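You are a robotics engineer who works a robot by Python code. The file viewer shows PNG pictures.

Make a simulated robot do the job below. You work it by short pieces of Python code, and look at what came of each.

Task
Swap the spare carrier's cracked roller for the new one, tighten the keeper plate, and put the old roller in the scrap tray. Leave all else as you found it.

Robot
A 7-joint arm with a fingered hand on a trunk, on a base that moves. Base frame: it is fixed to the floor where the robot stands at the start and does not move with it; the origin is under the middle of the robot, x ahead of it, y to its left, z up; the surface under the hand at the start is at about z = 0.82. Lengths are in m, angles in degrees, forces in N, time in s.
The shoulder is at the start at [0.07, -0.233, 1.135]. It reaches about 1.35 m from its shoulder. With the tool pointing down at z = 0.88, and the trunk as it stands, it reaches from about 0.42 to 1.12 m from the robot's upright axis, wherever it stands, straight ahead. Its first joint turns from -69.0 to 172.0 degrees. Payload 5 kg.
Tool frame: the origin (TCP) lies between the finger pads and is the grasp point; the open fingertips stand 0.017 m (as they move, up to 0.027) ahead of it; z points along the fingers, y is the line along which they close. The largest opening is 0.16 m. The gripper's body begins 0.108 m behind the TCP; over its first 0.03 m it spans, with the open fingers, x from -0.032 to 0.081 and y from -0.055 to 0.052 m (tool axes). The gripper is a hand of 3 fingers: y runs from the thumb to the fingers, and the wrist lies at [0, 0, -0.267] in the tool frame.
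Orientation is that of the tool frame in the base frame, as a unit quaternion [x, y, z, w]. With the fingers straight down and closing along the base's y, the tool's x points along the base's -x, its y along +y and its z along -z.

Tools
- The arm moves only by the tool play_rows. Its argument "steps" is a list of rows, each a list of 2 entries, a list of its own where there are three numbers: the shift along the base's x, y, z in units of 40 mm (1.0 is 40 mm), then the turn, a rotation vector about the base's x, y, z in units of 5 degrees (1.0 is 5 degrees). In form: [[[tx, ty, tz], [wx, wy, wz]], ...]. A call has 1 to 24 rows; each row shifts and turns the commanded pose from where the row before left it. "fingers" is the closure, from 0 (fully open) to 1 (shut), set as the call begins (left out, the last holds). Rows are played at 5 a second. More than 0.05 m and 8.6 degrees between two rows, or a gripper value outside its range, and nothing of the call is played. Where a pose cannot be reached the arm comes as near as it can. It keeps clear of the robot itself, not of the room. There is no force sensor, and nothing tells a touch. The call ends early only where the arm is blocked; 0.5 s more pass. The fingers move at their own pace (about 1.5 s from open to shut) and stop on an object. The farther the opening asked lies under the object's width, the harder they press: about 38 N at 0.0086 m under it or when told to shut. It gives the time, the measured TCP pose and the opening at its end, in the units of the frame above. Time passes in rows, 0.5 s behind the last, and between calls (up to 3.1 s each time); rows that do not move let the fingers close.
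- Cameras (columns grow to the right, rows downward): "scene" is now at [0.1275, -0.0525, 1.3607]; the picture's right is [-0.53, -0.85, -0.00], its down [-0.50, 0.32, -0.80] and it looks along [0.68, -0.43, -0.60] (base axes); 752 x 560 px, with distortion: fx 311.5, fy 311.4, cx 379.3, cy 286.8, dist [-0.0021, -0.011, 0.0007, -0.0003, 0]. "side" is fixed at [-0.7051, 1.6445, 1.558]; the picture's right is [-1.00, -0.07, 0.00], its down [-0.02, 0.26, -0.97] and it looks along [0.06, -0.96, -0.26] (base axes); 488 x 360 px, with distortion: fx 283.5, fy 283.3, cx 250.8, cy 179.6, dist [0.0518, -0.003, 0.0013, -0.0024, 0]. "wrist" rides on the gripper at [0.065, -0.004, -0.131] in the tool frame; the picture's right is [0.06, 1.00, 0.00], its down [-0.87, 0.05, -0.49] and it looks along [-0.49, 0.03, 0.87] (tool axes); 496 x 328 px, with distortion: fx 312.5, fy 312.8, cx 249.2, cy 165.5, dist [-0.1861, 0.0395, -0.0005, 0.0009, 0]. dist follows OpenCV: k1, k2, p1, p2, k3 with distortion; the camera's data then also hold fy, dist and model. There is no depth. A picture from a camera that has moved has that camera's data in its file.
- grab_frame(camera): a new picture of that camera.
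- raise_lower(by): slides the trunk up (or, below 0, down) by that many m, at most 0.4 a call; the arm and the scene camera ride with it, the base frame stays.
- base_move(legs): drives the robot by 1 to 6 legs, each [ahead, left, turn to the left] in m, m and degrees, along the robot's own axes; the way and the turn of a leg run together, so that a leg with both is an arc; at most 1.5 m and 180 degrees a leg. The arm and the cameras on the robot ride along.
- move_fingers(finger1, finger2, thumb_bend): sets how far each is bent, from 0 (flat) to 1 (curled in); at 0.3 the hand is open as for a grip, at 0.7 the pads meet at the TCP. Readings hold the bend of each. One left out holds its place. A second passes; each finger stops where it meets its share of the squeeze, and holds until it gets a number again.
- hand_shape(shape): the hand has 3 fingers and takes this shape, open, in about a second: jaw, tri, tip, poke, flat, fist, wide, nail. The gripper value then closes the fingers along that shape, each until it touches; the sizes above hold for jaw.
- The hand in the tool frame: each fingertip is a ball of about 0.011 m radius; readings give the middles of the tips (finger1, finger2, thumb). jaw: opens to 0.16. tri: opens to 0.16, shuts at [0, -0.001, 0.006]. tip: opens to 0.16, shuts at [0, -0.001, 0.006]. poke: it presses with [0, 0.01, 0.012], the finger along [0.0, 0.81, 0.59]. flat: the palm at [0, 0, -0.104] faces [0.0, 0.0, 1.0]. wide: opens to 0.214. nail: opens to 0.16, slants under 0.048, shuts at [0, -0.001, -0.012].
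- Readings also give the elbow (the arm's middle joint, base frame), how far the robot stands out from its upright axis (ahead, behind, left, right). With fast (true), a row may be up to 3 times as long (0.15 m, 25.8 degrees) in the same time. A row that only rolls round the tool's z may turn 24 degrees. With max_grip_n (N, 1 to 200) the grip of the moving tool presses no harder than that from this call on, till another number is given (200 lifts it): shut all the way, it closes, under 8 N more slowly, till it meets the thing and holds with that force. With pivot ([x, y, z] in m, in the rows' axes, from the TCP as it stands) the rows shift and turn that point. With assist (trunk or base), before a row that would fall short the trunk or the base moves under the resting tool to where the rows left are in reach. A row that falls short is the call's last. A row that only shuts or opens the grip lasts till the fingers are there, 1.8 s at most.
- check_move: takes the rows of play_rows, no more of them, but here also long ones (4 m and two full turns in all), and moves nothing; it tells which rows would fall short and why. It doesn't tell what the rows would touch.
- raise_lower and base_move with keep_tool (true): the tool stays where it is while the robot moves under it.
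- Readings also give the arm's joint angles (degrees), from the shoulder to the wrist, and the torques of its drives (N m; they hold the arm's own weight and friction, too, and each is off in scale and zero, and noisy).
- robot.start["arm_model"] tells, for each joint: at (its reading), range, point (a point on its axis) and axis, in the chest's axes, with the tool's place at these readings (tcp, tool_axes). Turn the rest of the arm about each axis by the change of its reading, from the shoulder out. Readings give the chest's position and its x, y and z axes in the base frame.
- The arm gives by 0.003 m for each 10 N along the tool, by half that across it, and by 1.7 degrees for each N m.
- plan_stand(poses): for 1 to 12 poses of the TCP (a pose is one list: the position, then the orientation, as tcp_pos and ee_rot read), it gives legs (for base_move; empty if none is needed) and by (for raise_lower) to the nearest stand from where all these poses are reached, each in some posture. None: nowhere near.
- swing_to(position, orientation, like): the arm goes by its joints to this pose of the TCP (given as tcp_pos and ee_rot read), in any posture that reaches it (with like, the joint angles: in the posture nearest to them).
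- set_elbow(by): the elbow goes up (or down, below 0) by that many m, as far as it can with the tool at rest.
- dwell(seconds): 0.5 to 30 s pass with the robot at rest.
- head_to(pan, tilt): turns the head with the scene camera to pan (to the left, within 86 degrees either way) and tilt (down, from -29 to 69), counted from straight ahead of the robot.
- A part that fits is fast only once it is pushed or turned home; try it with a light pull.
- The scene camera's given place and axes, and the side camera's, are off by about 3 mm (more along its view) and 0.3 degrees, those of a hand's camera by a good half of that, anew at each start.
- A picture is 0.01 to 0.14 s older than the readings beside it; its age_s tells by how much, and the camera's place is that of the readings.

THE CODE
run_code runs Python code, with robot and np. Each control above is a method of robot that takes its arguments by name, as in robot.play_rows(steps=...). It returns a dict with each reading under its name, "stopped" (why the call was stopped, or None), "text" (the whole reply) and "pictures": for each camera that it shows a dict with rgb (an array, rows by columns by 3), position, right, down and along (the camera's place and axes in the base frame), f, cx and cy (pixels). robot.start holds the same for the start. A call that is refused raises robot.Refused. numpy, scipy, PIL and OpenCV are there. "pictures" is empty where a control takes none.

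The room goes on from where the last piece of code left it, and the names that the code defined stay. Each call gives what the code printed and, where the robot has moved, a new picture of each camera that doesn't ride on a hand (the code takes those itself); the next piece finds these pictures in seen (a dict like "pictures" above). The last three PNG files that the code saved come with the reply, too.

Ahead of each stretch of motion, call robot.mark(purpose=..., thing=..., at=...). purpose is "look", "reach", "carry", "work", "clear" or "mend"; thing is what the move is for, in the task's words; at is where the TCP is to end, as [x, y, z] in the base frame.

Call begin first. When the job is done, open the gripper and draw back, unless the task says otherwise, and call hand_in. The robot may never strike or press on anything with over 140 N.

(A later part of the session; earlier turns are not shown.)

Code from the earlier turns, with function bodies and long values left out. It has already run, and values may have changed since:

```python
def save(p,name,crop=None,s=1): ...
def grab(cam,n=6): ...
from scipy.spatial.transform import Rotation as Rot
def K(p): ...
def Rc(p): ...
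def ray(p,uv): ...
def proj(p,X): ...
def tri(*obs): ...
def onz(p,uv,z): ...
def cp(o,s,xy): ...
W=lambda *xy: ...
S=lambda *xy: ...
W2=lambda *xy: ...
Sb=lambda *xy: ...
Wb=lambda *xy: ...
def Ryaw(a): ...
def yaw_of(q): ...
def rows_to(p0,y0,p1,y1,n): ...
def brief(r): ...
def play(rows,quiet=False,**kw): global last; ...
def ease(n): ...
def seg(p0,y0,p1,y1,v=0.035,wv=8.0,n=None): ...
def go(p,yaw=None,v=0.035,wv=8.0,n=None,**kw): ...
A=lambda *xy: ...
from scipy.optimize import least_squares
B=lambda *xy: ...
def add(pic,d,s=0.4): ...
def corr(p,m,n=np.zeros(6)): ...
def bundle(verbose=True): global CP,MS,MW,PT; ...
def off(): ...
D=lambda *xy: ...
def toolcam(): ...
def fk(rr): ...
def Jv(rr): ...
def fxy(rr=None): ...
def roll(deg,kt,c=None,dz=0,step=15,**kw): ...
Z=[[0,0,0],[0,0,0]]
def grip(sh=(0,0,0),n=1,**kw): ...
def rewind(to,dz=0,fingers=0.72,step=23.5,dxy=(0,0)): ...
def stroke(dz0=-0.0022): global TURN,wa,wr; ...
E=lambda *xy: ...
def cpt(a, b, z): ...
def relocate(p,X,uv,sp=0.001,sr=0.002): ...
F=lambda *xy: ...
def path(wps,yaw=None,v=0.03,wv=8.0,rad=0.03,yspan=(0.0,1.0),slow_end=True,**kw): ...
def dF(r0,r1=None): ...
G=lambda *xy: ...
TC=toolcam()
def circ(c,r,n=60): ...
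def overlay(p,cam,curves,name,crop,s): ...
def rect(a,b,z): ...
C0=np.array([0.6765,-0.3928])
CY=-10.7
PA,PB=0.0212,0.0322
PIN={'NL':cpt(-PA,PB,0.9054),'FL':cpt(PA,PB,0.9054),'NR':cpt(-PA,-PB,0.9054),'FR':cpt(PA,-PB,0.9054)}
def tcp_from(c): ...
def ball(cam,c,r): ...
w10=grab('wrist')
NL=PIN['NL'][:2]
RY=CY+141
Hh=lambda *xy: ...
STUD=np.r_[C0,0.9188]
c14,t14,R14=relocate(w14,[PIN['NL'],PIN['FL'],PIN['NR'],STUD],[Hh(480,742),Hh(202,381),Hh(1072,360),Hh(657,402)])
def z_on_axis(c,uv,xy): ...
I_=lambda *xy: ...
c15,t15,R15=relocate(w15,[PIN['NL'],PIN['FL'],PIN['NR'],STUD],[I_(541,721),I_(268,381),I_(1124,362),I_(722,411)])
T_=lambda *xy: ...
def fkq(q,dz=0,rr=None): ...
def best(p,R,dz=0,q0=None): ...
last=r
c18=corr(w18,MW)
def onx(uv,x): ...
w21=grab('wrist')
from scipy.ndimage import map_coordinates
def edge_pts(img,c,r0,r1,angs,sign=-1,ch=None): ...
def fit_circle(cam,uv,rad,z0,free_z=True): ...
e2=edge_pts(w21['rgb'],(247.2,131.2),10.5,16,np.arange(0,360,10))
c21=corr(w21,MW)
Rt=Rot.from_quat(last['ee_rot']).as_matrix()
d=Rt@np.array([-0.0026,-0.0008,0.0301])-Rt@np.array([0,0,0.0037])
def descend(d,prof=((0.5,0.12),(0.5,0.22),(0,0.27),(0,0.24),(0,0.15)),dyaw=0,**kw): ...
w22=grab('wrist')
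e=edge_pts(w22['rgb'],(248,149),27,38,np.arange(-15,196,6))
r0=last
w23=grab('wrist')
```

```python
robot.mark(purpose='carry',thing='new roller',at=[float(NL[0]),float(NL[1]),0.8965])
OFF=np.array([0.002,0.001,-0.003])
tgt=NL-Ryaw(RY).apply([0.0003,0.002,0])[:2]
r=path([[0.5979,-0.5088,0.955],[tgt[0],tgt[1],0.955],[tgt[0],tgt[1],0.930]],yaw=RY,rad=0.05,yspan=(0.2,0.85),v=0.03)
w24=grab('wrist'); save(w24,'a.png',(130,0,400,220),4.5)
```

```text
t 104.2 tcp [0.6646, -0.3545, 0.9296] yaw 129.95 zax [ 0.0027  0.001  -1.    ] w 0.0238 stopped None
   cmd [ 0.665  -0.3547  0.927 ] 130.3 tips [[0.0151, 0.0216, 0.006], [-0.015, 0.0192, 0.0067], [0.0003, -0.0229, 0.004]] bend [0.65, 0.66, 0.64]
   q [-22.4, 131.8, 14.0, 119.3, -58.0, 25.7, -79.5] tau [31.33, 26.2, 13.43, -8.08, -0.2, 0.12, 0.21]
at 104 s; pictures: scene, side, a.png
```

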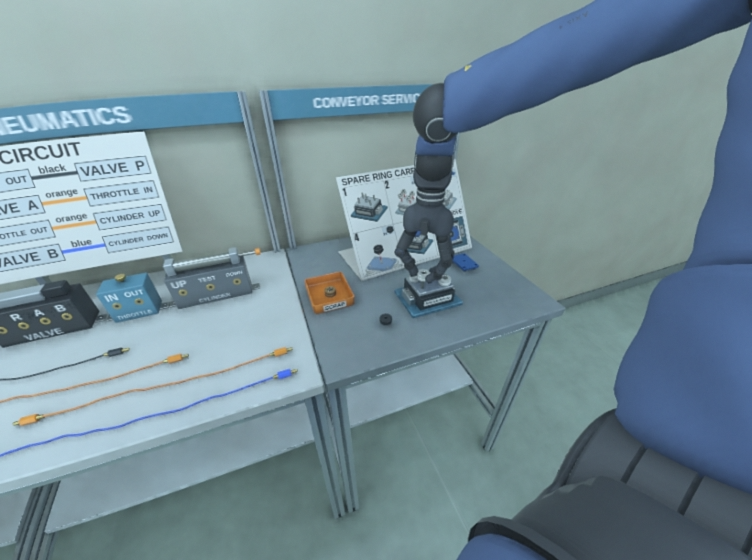

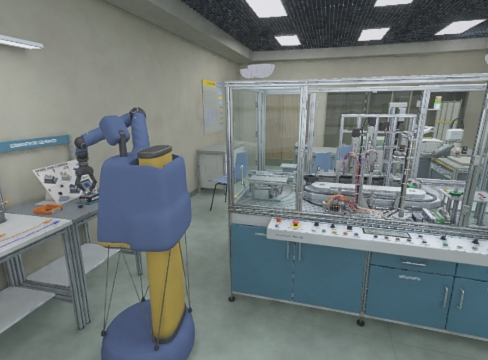

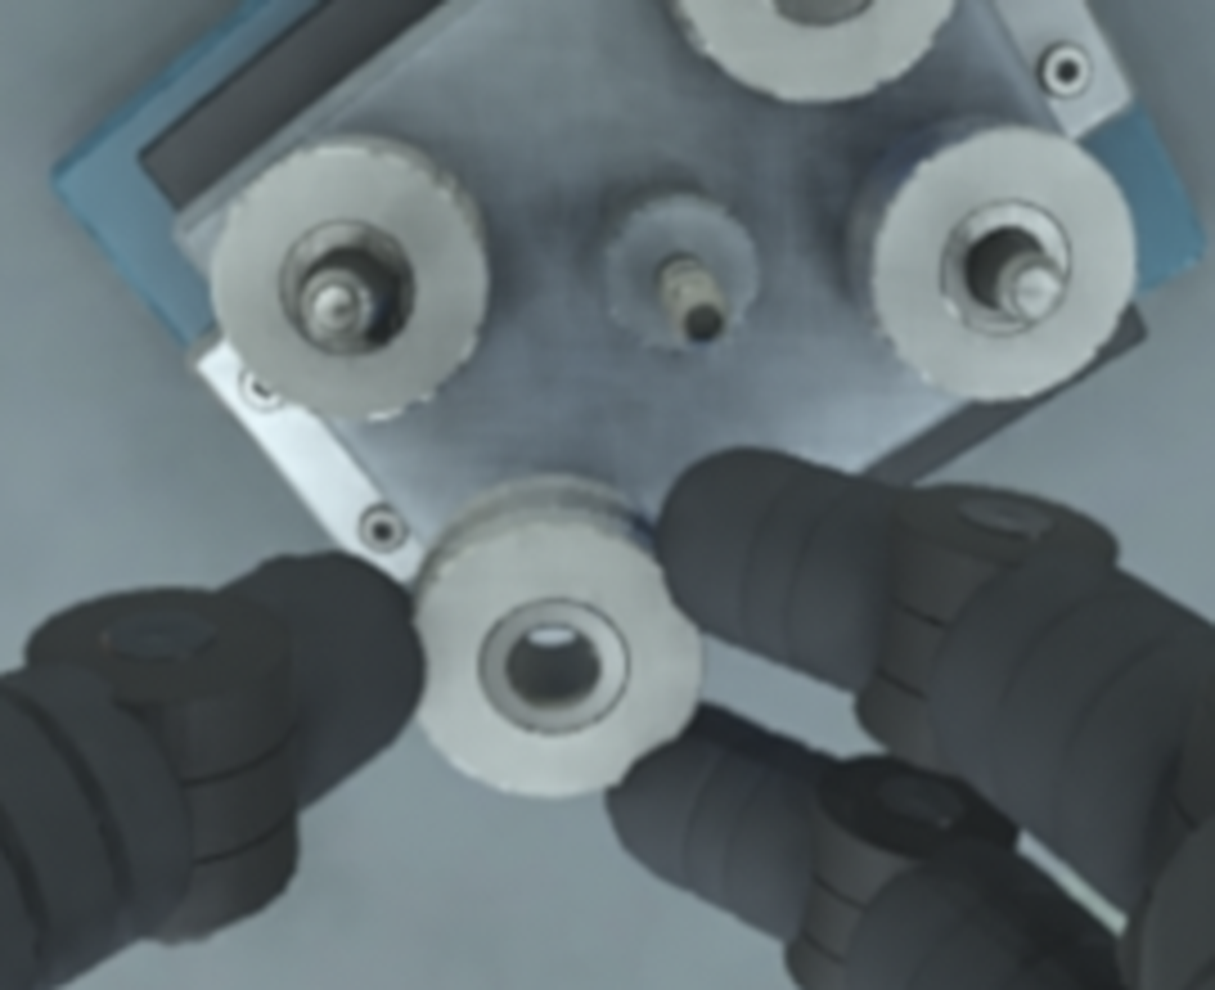

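```python
sL,e1=tri((c14,Hh(269,656)),(c15,I_(343,615)),(c18,Wb(1004,78))); print(sL,e1)
sR=onz(c14,Hh(1120,89),sL[2]); print(sR,onz(c15,I_(1142,89),sL[2]))
sL=onz(c14,Hh(269,656),sL[2])
c24,t24,R24=relocate(w24,[PIN['FL'],PIN['NR'],STUD,sL,sR],[I_(332,304),I_(1031,290),I_(703,323),I_(382,529),I_(1067,70)],sp=0.002,sr=0.003)
ctr=I_(555,665)
e=edge_pts(w24['rgb'],ctr,14,19,np.arange(0,360,10),sign=1); 
e3=edge_pts(w24['rgb'],ctr,26,36,list(np.arange(70,150,6))+list(np.arange(-10,10,5)))
for z in (0.003,0.0035,0.004): print(z,fit_circle(TC,e,0.008,z,False),fit_circle(TC,e3,0.016,z,False))
hub=onz(TC,ctr,0.0035); print(hub)
bot=t24+R24@(hub+[0,0,0.014]); print('roller bottom centre',bot,'pin',PIN['NL'],'err',PIN['NL']-bot)
overlay(w24,TC,[(circ(hub,0.016),(255,0,0)),(circ(hub+[0,0,0.014],0.016),(255,255,0)),(circ(hub,0.0048),(255,0,0)),(circ(hub+[0,0,0.014],0.0048),(255,255,0))],'a.png',(205,95,300,190),10)
```

```text
[ 0.6744 -0.333   0.86  ] [0.0001, 0.0001, 0.0001]
[ 0.6522 -0.4482  0.86  ] [ 0.6525 -0.448   0.86  ]
shift [ 0.0002  0.0001 -0.0014  0.0004  0.0004  0.0041] res [ 0.5  0.8  0.3 -0.1 -0.6 -0.6 -0.3 -0.1  0.1  0. ] tcp [ 0.6635 -0.3555  0.9291] yaw 130.24 z [-0.0017  0.0008 -1.    ]
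0.003 (array([0.0007, 0.0018, 0.0082]), 0.04390356977440092) (array([0.0007, 0.0015, 0.0159]), 0.054160518784830344)
0.0035 (array([0.0005, 0.0018, 0.0082]), 0.04406367402874471) (array([0.0004, 0.0016, 0.016 ]), 0.054361833458764844)
0.004 (array([0.0002, 0.0019, 0.0082]), 0.04422375360783708) (array([0.0002, 0.0016, 0.0161]), 0.05456315889286294)
[0.0009 0.0019 0.0035]
roller bottom centre [ 0.6626 -0.3574  0.9116] pin [ 0.6616 -0.3572  0.9054] err [-0.0009  0.0002 -0.0062]
at 104 s; pictures: a.png
```

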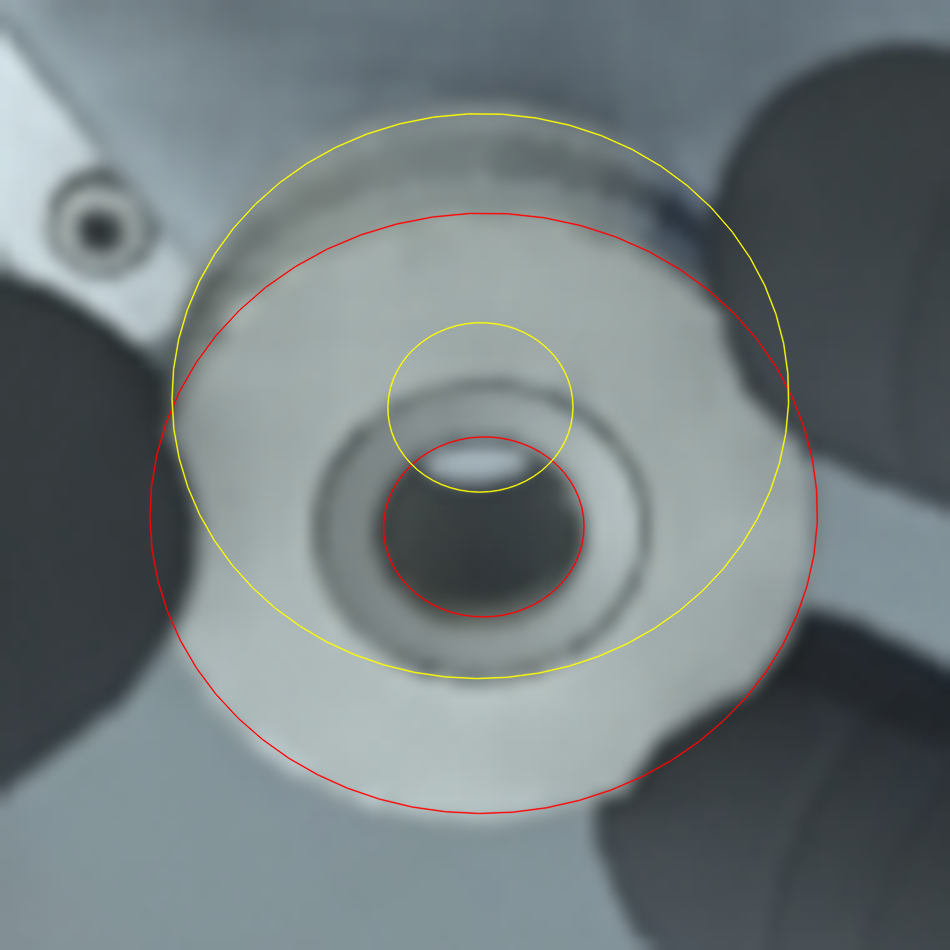

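```python
r0=last
r=descend(np.array([-0.0008,-0.0001,-0.015]),prof=((1,0.15),(0,0.25),(0,0.3),(0,0.3))); print(dF(r0),fxy())
w25=grab('wrist'); save(w25,'a.png',(130,0,400,220),4.5)
```

```text
t 105.4 tcp [0.663, -0.3554, 0.9151] yaw 129.95 zax [ 0.0008  0.0018 -1.    ] w 0.0233 stopped None
   cmd [ 0.6642 -0.3548  0.912 ] 130.3 tips [[0.0151, 0.0216, 0.006], [-0.015, 0.0192, 0.0067], [0.0003, -0.0229, 0.004]] bend [0.65, 0.66, 0.64]
   q [-23.5, 131.3, 13.7, 119.7, -57.1, 24.3, -79.3] tau [31.83, 26.03, 13.07, -8.35, -0.51, -0.21, 0.21]
[-0.1735  1.3521 -0.3898] [-0.3848  2.0753]
at 105 s; pictures: scene, side, a.png
```

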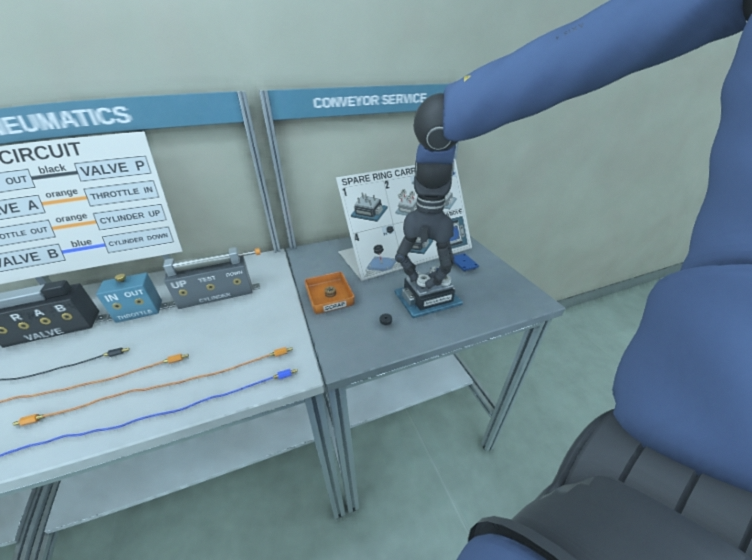

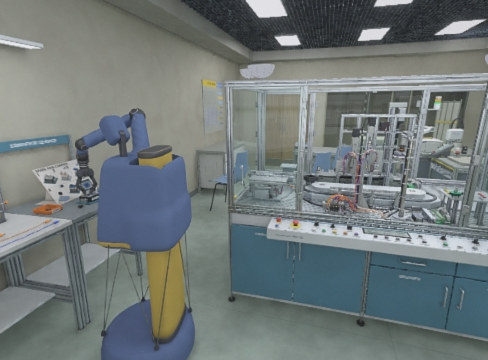

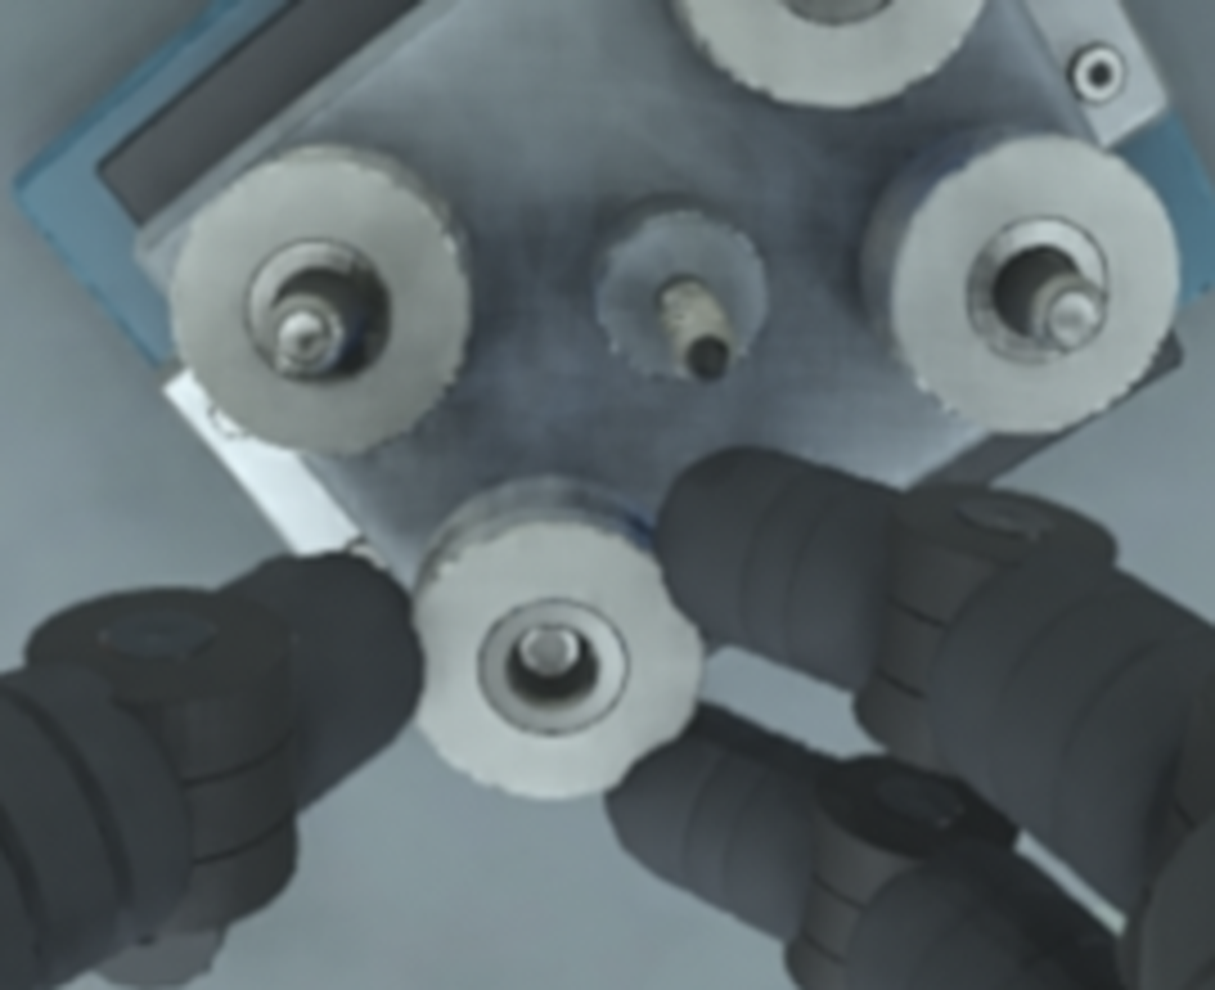

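```python
r=descend(np.array([0.0,0.0006,-0.0188]),prof=((1,0.2),(0,0.3),(0,0.3),(0,0.2))); print(dF(r0),fxy())
w26=grab('wrist'); save(w26,'a.png',(130,0,400,220),4.5)
```

```text
t 106.5 tcp [0.6625, -0.3542, 0.8981] yaw 129.95 zax [ 0.0027  0.001  -1.    ] w 0.0233 stopped None
   cmd [ 0.6642 -0.3542  0.8932] 130.3 tips [[0.0151, 0.0216, 0.006], [-0.015, 0.0192, 0.0067], [0.0003, -0.0229, 0.004]] bend [0.65, 0.66, 0.64]
   q [-25.0, 131.0, 13.6, 119.9, -56.2, 22.7, -78.9] tau [29.49, 25.83, 12.33, -7.66, -0.1, -0.1, 0.15]
[-0.7581  0.2453  3.5781] [-0.8407  0.8679]
at 106 s; pictures: scene, side, a.png
```

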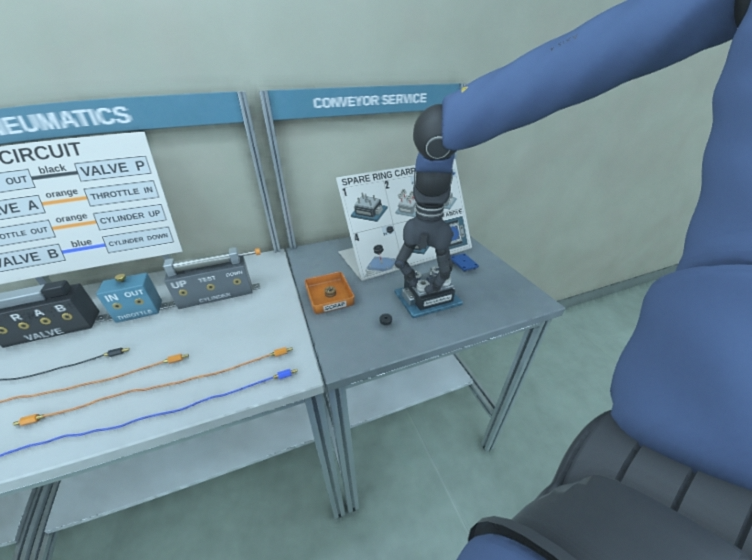

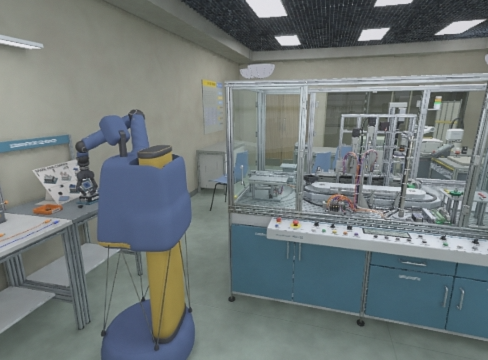

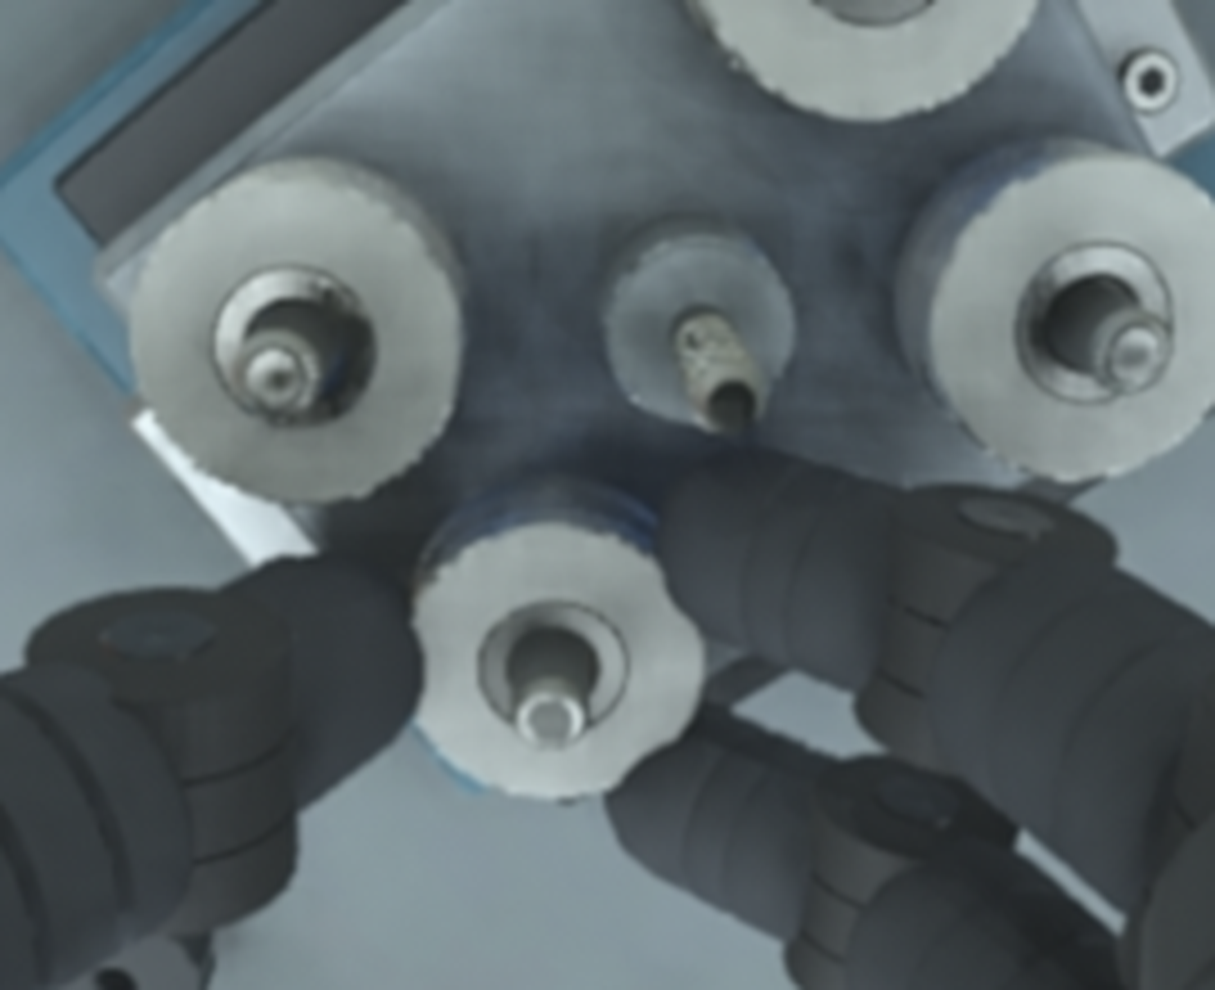

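```python
robot.mark(purpose='clear',thing='new roller',at=[0.6625,-0.355,0.95])
r=play([[[0,0,0.001/0.04],[0,0,0]],Z],fingers=0.74)
w27=grab('wrist'); save(w27,'b.png',(130,0,400,220),4)
robot.mark(purpose='reach',thing='keeper plate',at=[0.7483,-0.5995,0.839])
r=path([[0.6625,-0.355,0.965],[0.7483,-0.5995,0.965],[0.7483,-0.5995,0.868]],yaw=-11.3,rad=0.05,yspan=(0.13,0.9),v=0.038,wv=13)
w28=grab('wrist'); save(w28,'a.png',(130,20,370,230),5)
```

```text
t 107.3 tcp [0.6624, -0.3539, 0.8977] yaw 129.95 zax [ 0.0027  0.001  -1.    ] w 0.0315 stopped None
   cmd [ 0.6642 -0.3542  0.8942] 130.3 tips [[0.0152, 0.0259, 0.0055], [-0.0152, 0.0235, 0.0059], [-0.0005, -0.0273, 0.0054]] bend [0.63, 0.64, 0.62]
   q [-25.0, 131.0, 13.6, 120.0, -56.2, 22.6, -78.8] tau [30.95, 25.93, 12.98, -7.13, -0.19, 0.16, 0.25]
t 111.2 tcp [0.7487, -0.6009, 0.8685] yaw -11.59 zax [-0.0074  0.0068 -1.    ] w 0.0425 stopped None
   cmd [ 0.7503 -0.5985  0.865 ] -11.3 tips [[0.0144, 0.0313, 0.0057], [-0.0146, 0.0319, 0.0061], [0.0004, -0.0323, 0.0049]] bend [0.6, 0.6, 0.59]
   q [-36.3, 122.2, 16.5, 87.8, -66.7, 26.3, 29.7] tau [36.86, 32.09, 15.72, -7.9, -0.08, 0.17, 0.23]
at 111 s; pictures: scene, side, b.png, a.png
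```

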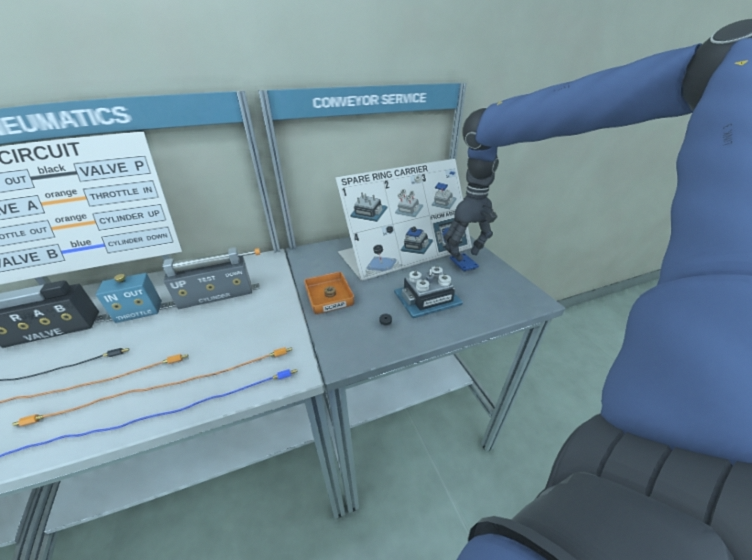

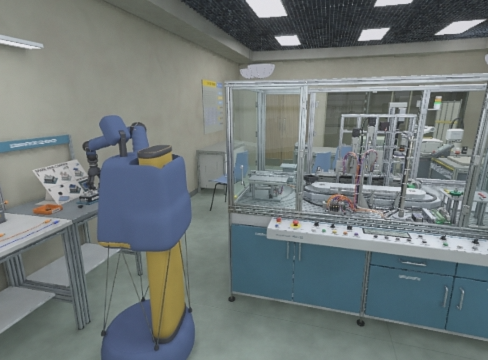

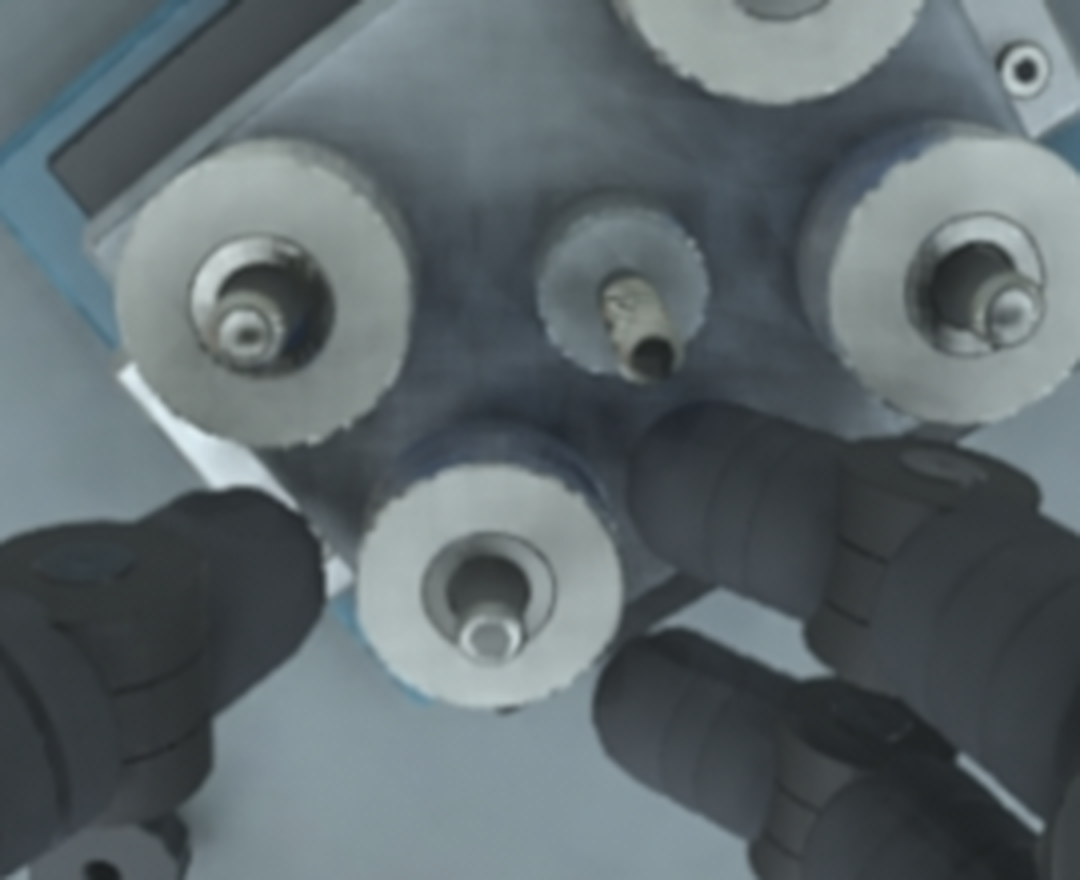

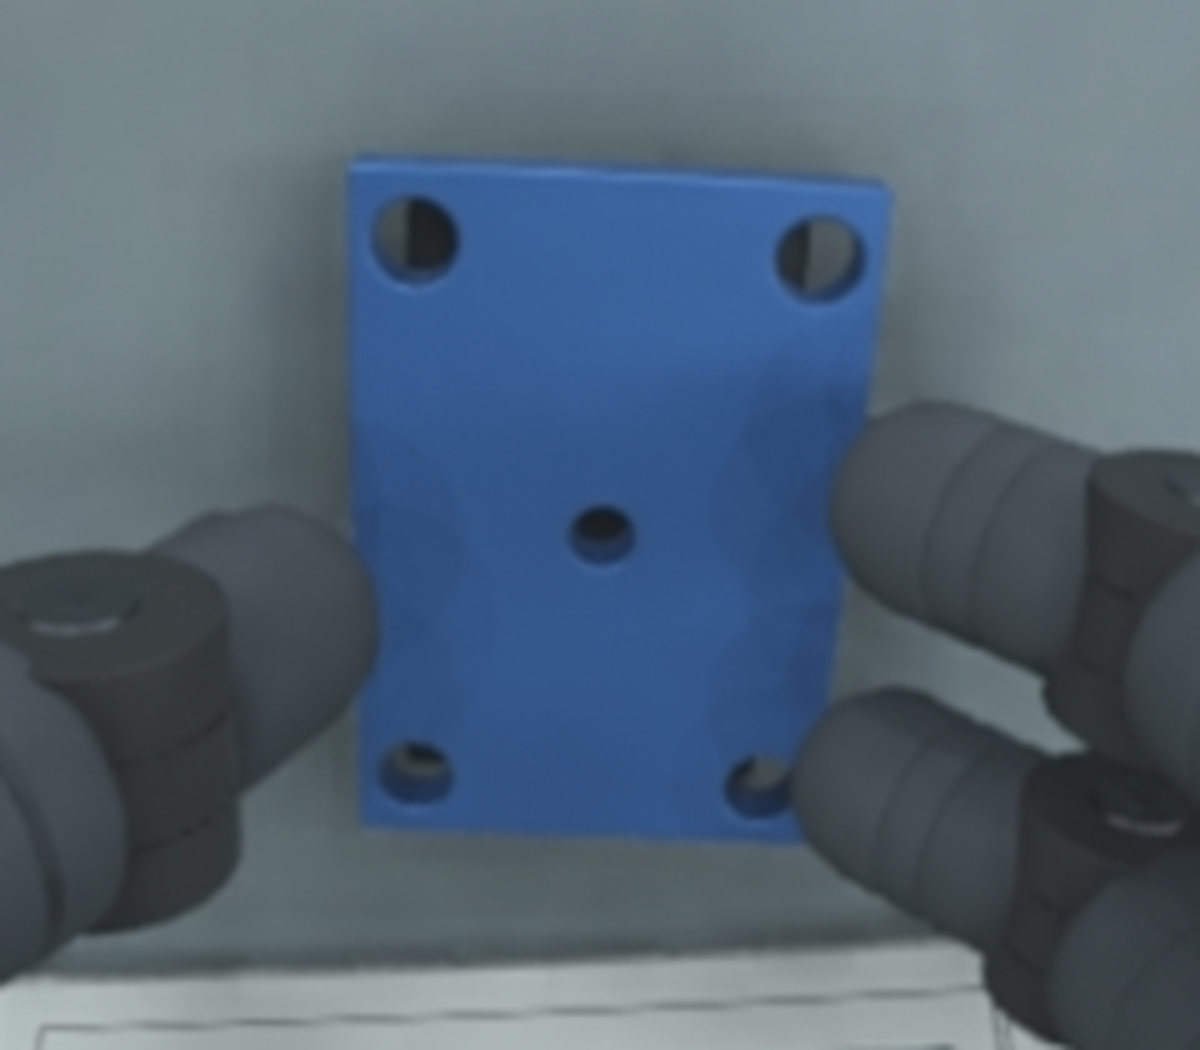

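```python
HM=np.array([[PB,-PA,0],[PB,PA,0],[0,0,0],[-PB,-PA,0],[-PB,PA,0]])
def plate_pose(uv,tilt=None):
    def f(x):
        X=Rot.from_rotvec(x[3:]).apply(HM)+x[:3]
        return np.r_[((proj(TC,X)-np.array(uv))/0.3).ravel(),x[3:5]/(tilt or 0.01)]
    s=least_squares(f,[0,0,0.01,0,0,0],x_scale=1e-3); print('plate in tool',s.x[:3],np.degrees(s.x[3:]),(s.fun[:10]*0.3).round(1)); return s.x
ref=plate_pose([G(376,306),G(862,331),G(597,651),G(382,914),G(780,930)])
now=plate_pose([G(415,240),G(820,259),G(602,535),G(416,773),G(761,787)])
Rt=Rot.from_quat(last['ee_rot']).as_matrix()
d=Rt@(now[:3]-np.array([0,0,ref[2]])); dyaw=-np.degrees(now[5]); print(d,dyaw)
r0=last
r=descend(d,prof=((0.4,0.04),(0.4,0.1),(0.2,0.16),(0,0.26),(0,0.28),(0,0.16)),dyaw=dyaw,fingers=0.58); print(dF(r0))
w29=grab('wrist'); save(w29,'a.png',(130,20,370,230),5)
```

```text
plate in tool [0.     0.0002 0.0026] [ 0.2702 -0.2768 -0.3334] [-0.2 -0.  -0.   0.2  0.3 -0.2 -0.1 -0.1  0.1  0.1]
plate in tool [-0.0004  0.0007  0.0324] [ 0.0714 -0.3303 -0.7242] [-0.1 -0.   0.1  0.2  0.1 -0.1 -0.  -0.   0.1 -0. ]
[ 0.0003  0.0008 -0.0297] 0.7241737726986727
t 112.9 tcp [0.7487, -0.5988, 0.8382] yaw -10.56 zax [-0.0036  0.0043 -1.    ] w 0.0675 stopped None
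   cmd [ 0.7506 -0.5977  0.8353] -10.58 tips [[0.0155, 0.0447, 0.0065], [-0.0154, 0.0436, 0.0055], [0.0004, -0.0451, 0.0044]] bend [0.53, 0.53, 0.53]
   q [-38.5, 121.5, 16.6, 88.4, -64.2, 24.7, 29.8] tau [35.54, 30.64, 14.82, -7.9, -0.04, 0.13, 0.19]
[-0.1942  0.3904  2.4613]
at 113 s; pictures: scene, side, a.png
```

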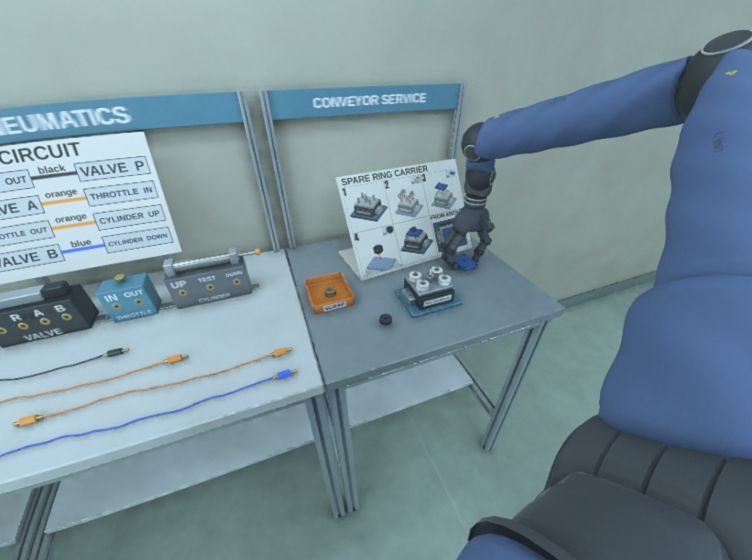

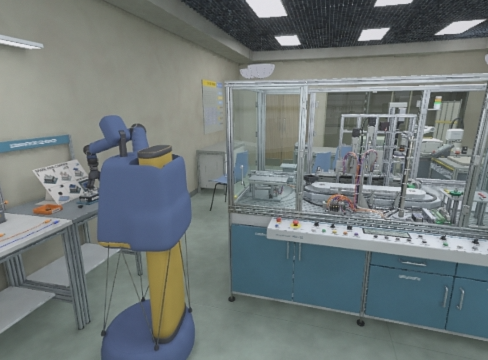

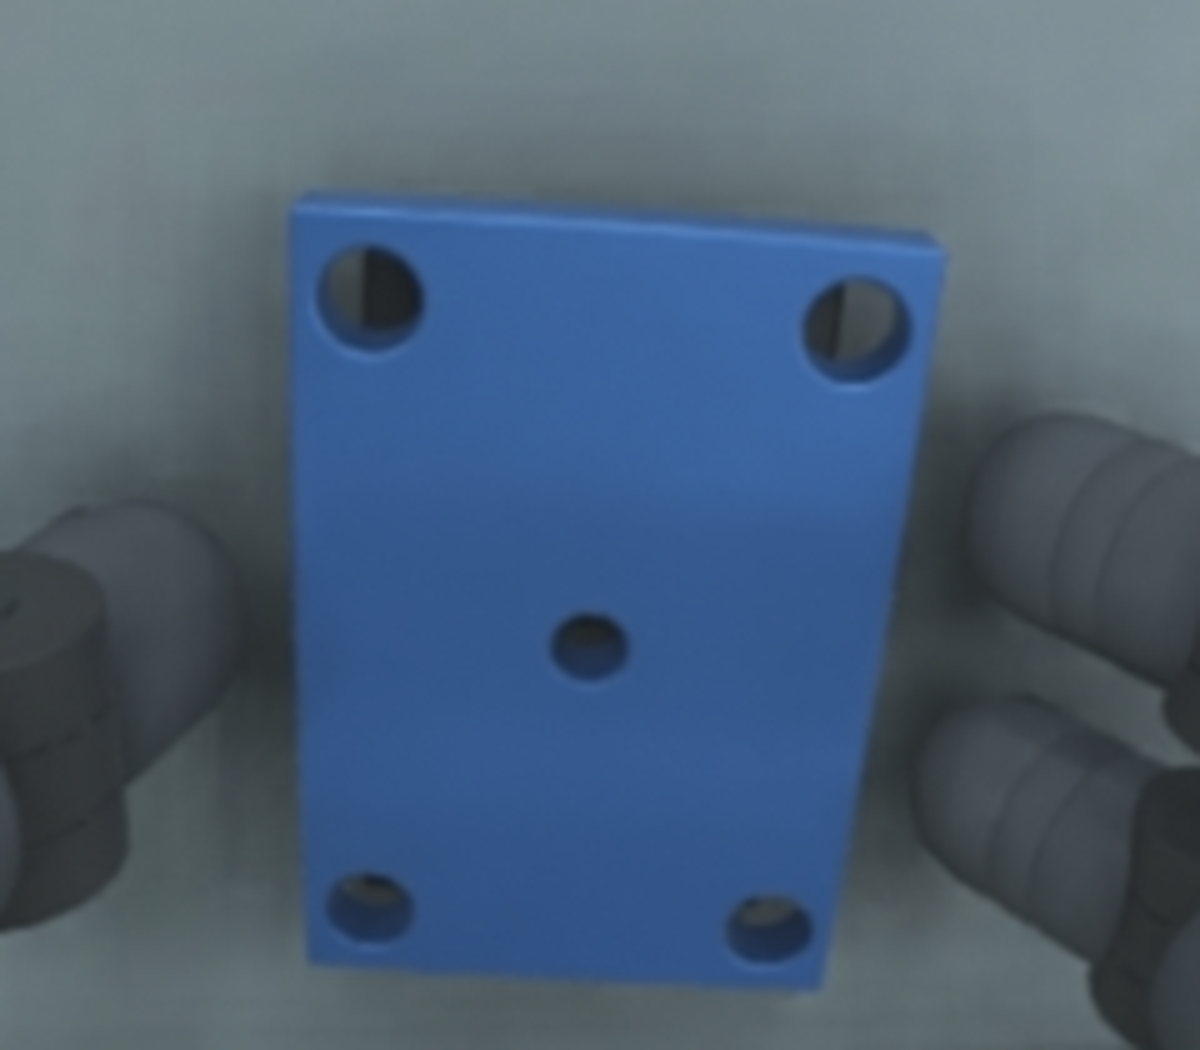

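```python
r0=last
r=grip(sh=(0,-0.0004,0.0006),max_grip_n=16); print(dF(r0))
w30=grab('wrist'); save(w30,'a.png',(130,20,370,230),5)
```

```text
t 114.3 tcp [0.7492, -0.5988, 0.8377] yaw -10.55 zax [-0.0018  0.0022 -1.    ] w 0.0517 stopped None
   cmd [ 0.7506 -0.5981  0.8359] -10.58 tips [[0.0149, 0.0352, 0.0057], [-0.0146, 0.0359, 0.006], [-0.0002, -0.037, 0.0045]] bend [0.57, 0.57, 0.57]
   q [-38.5, 121.5, 16.6, 88.3, -64.2, 24.7, 29.8] tau [36.82, 31.09, 15.19, -7.57, -0.21, 0.06, 0.24]
[ 0.5553  0.0193 -1.8368]
at 114 s; pictures: scene, side, a.png
```

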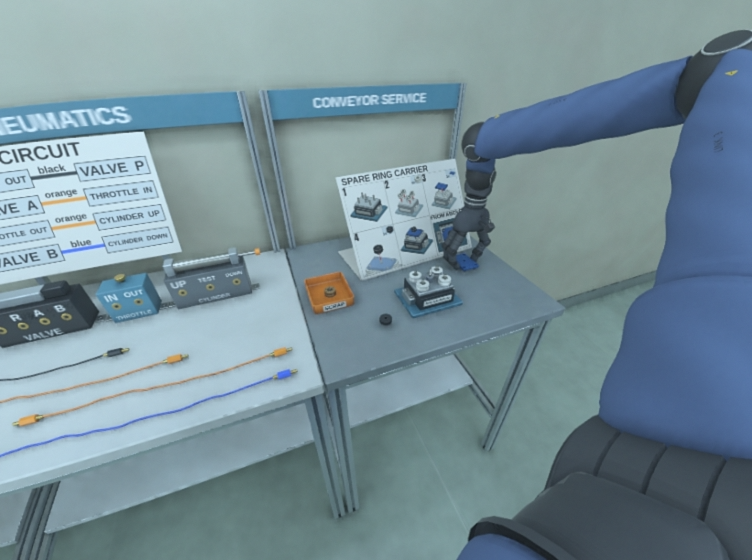

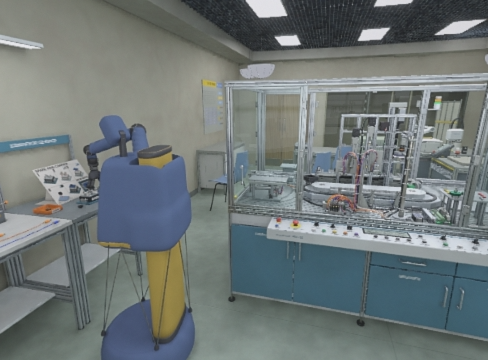

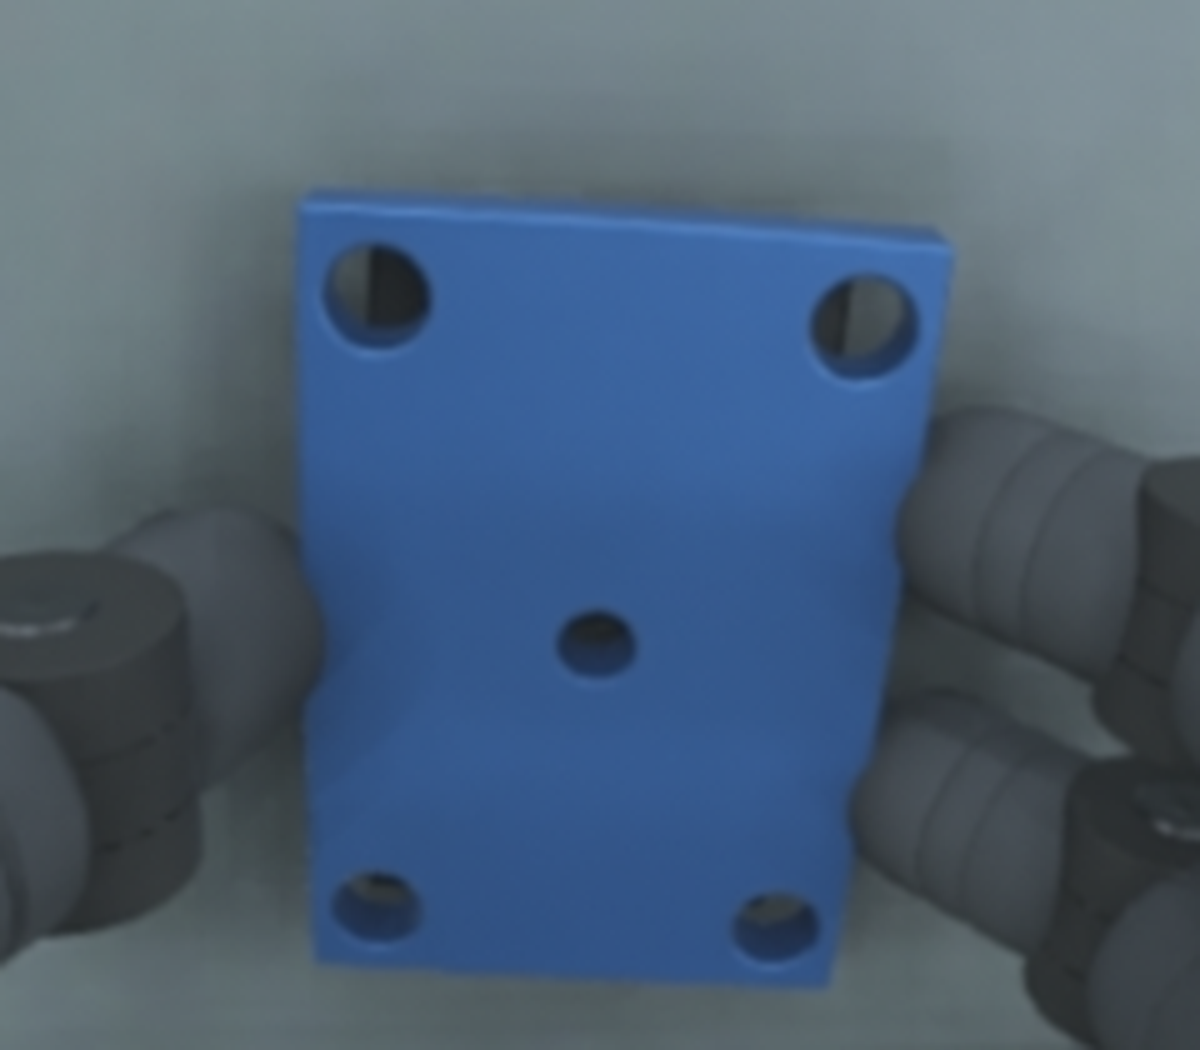

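```python
robot.mark(purpose='carry',thing='keeper plate',at=[0.6765,-0.3928,0.906])
OFF=np.array([0.0012,0.001,-0.0025])
r=path([[0.749,-0.5988,0.956],[C0[0],C0[1],0.956],[C0[0],C0[1],0.936]],yaw=CY+90,rad=0.06,yspan=(0.15,0.9),v=0.028)
w31=grab('wrist'); save(w31,'a.png',(130,0,370,230),5); save(w10,'b.png',(130,0,370,100),5)
```

```text
t 118.1 tcp [0.6765, -0.393, 0.9373] yaw 79.13 zax [-0.0059 -0.0023 -1.    ] w 0.0517 stopped None
   cmd [ 0.6777 -0.3918  0.9335] 79.3 tips [[0.0149, 0.0352, 0.0057], [-0.0146, 0.0359, 0.006], [-0.0002, -0.037, 0.0045]] bend [0.57, 0.57, 0.57]
   q [-22.2, 130.5, 13.2, 115.1, -60.7, 26.9, -34.1] tau [32.1, 28.17, 14.27, -8.62, -0.16, 0.27, 0.16]
at 118 s; pictures: scene, side, a.png, b.png
```

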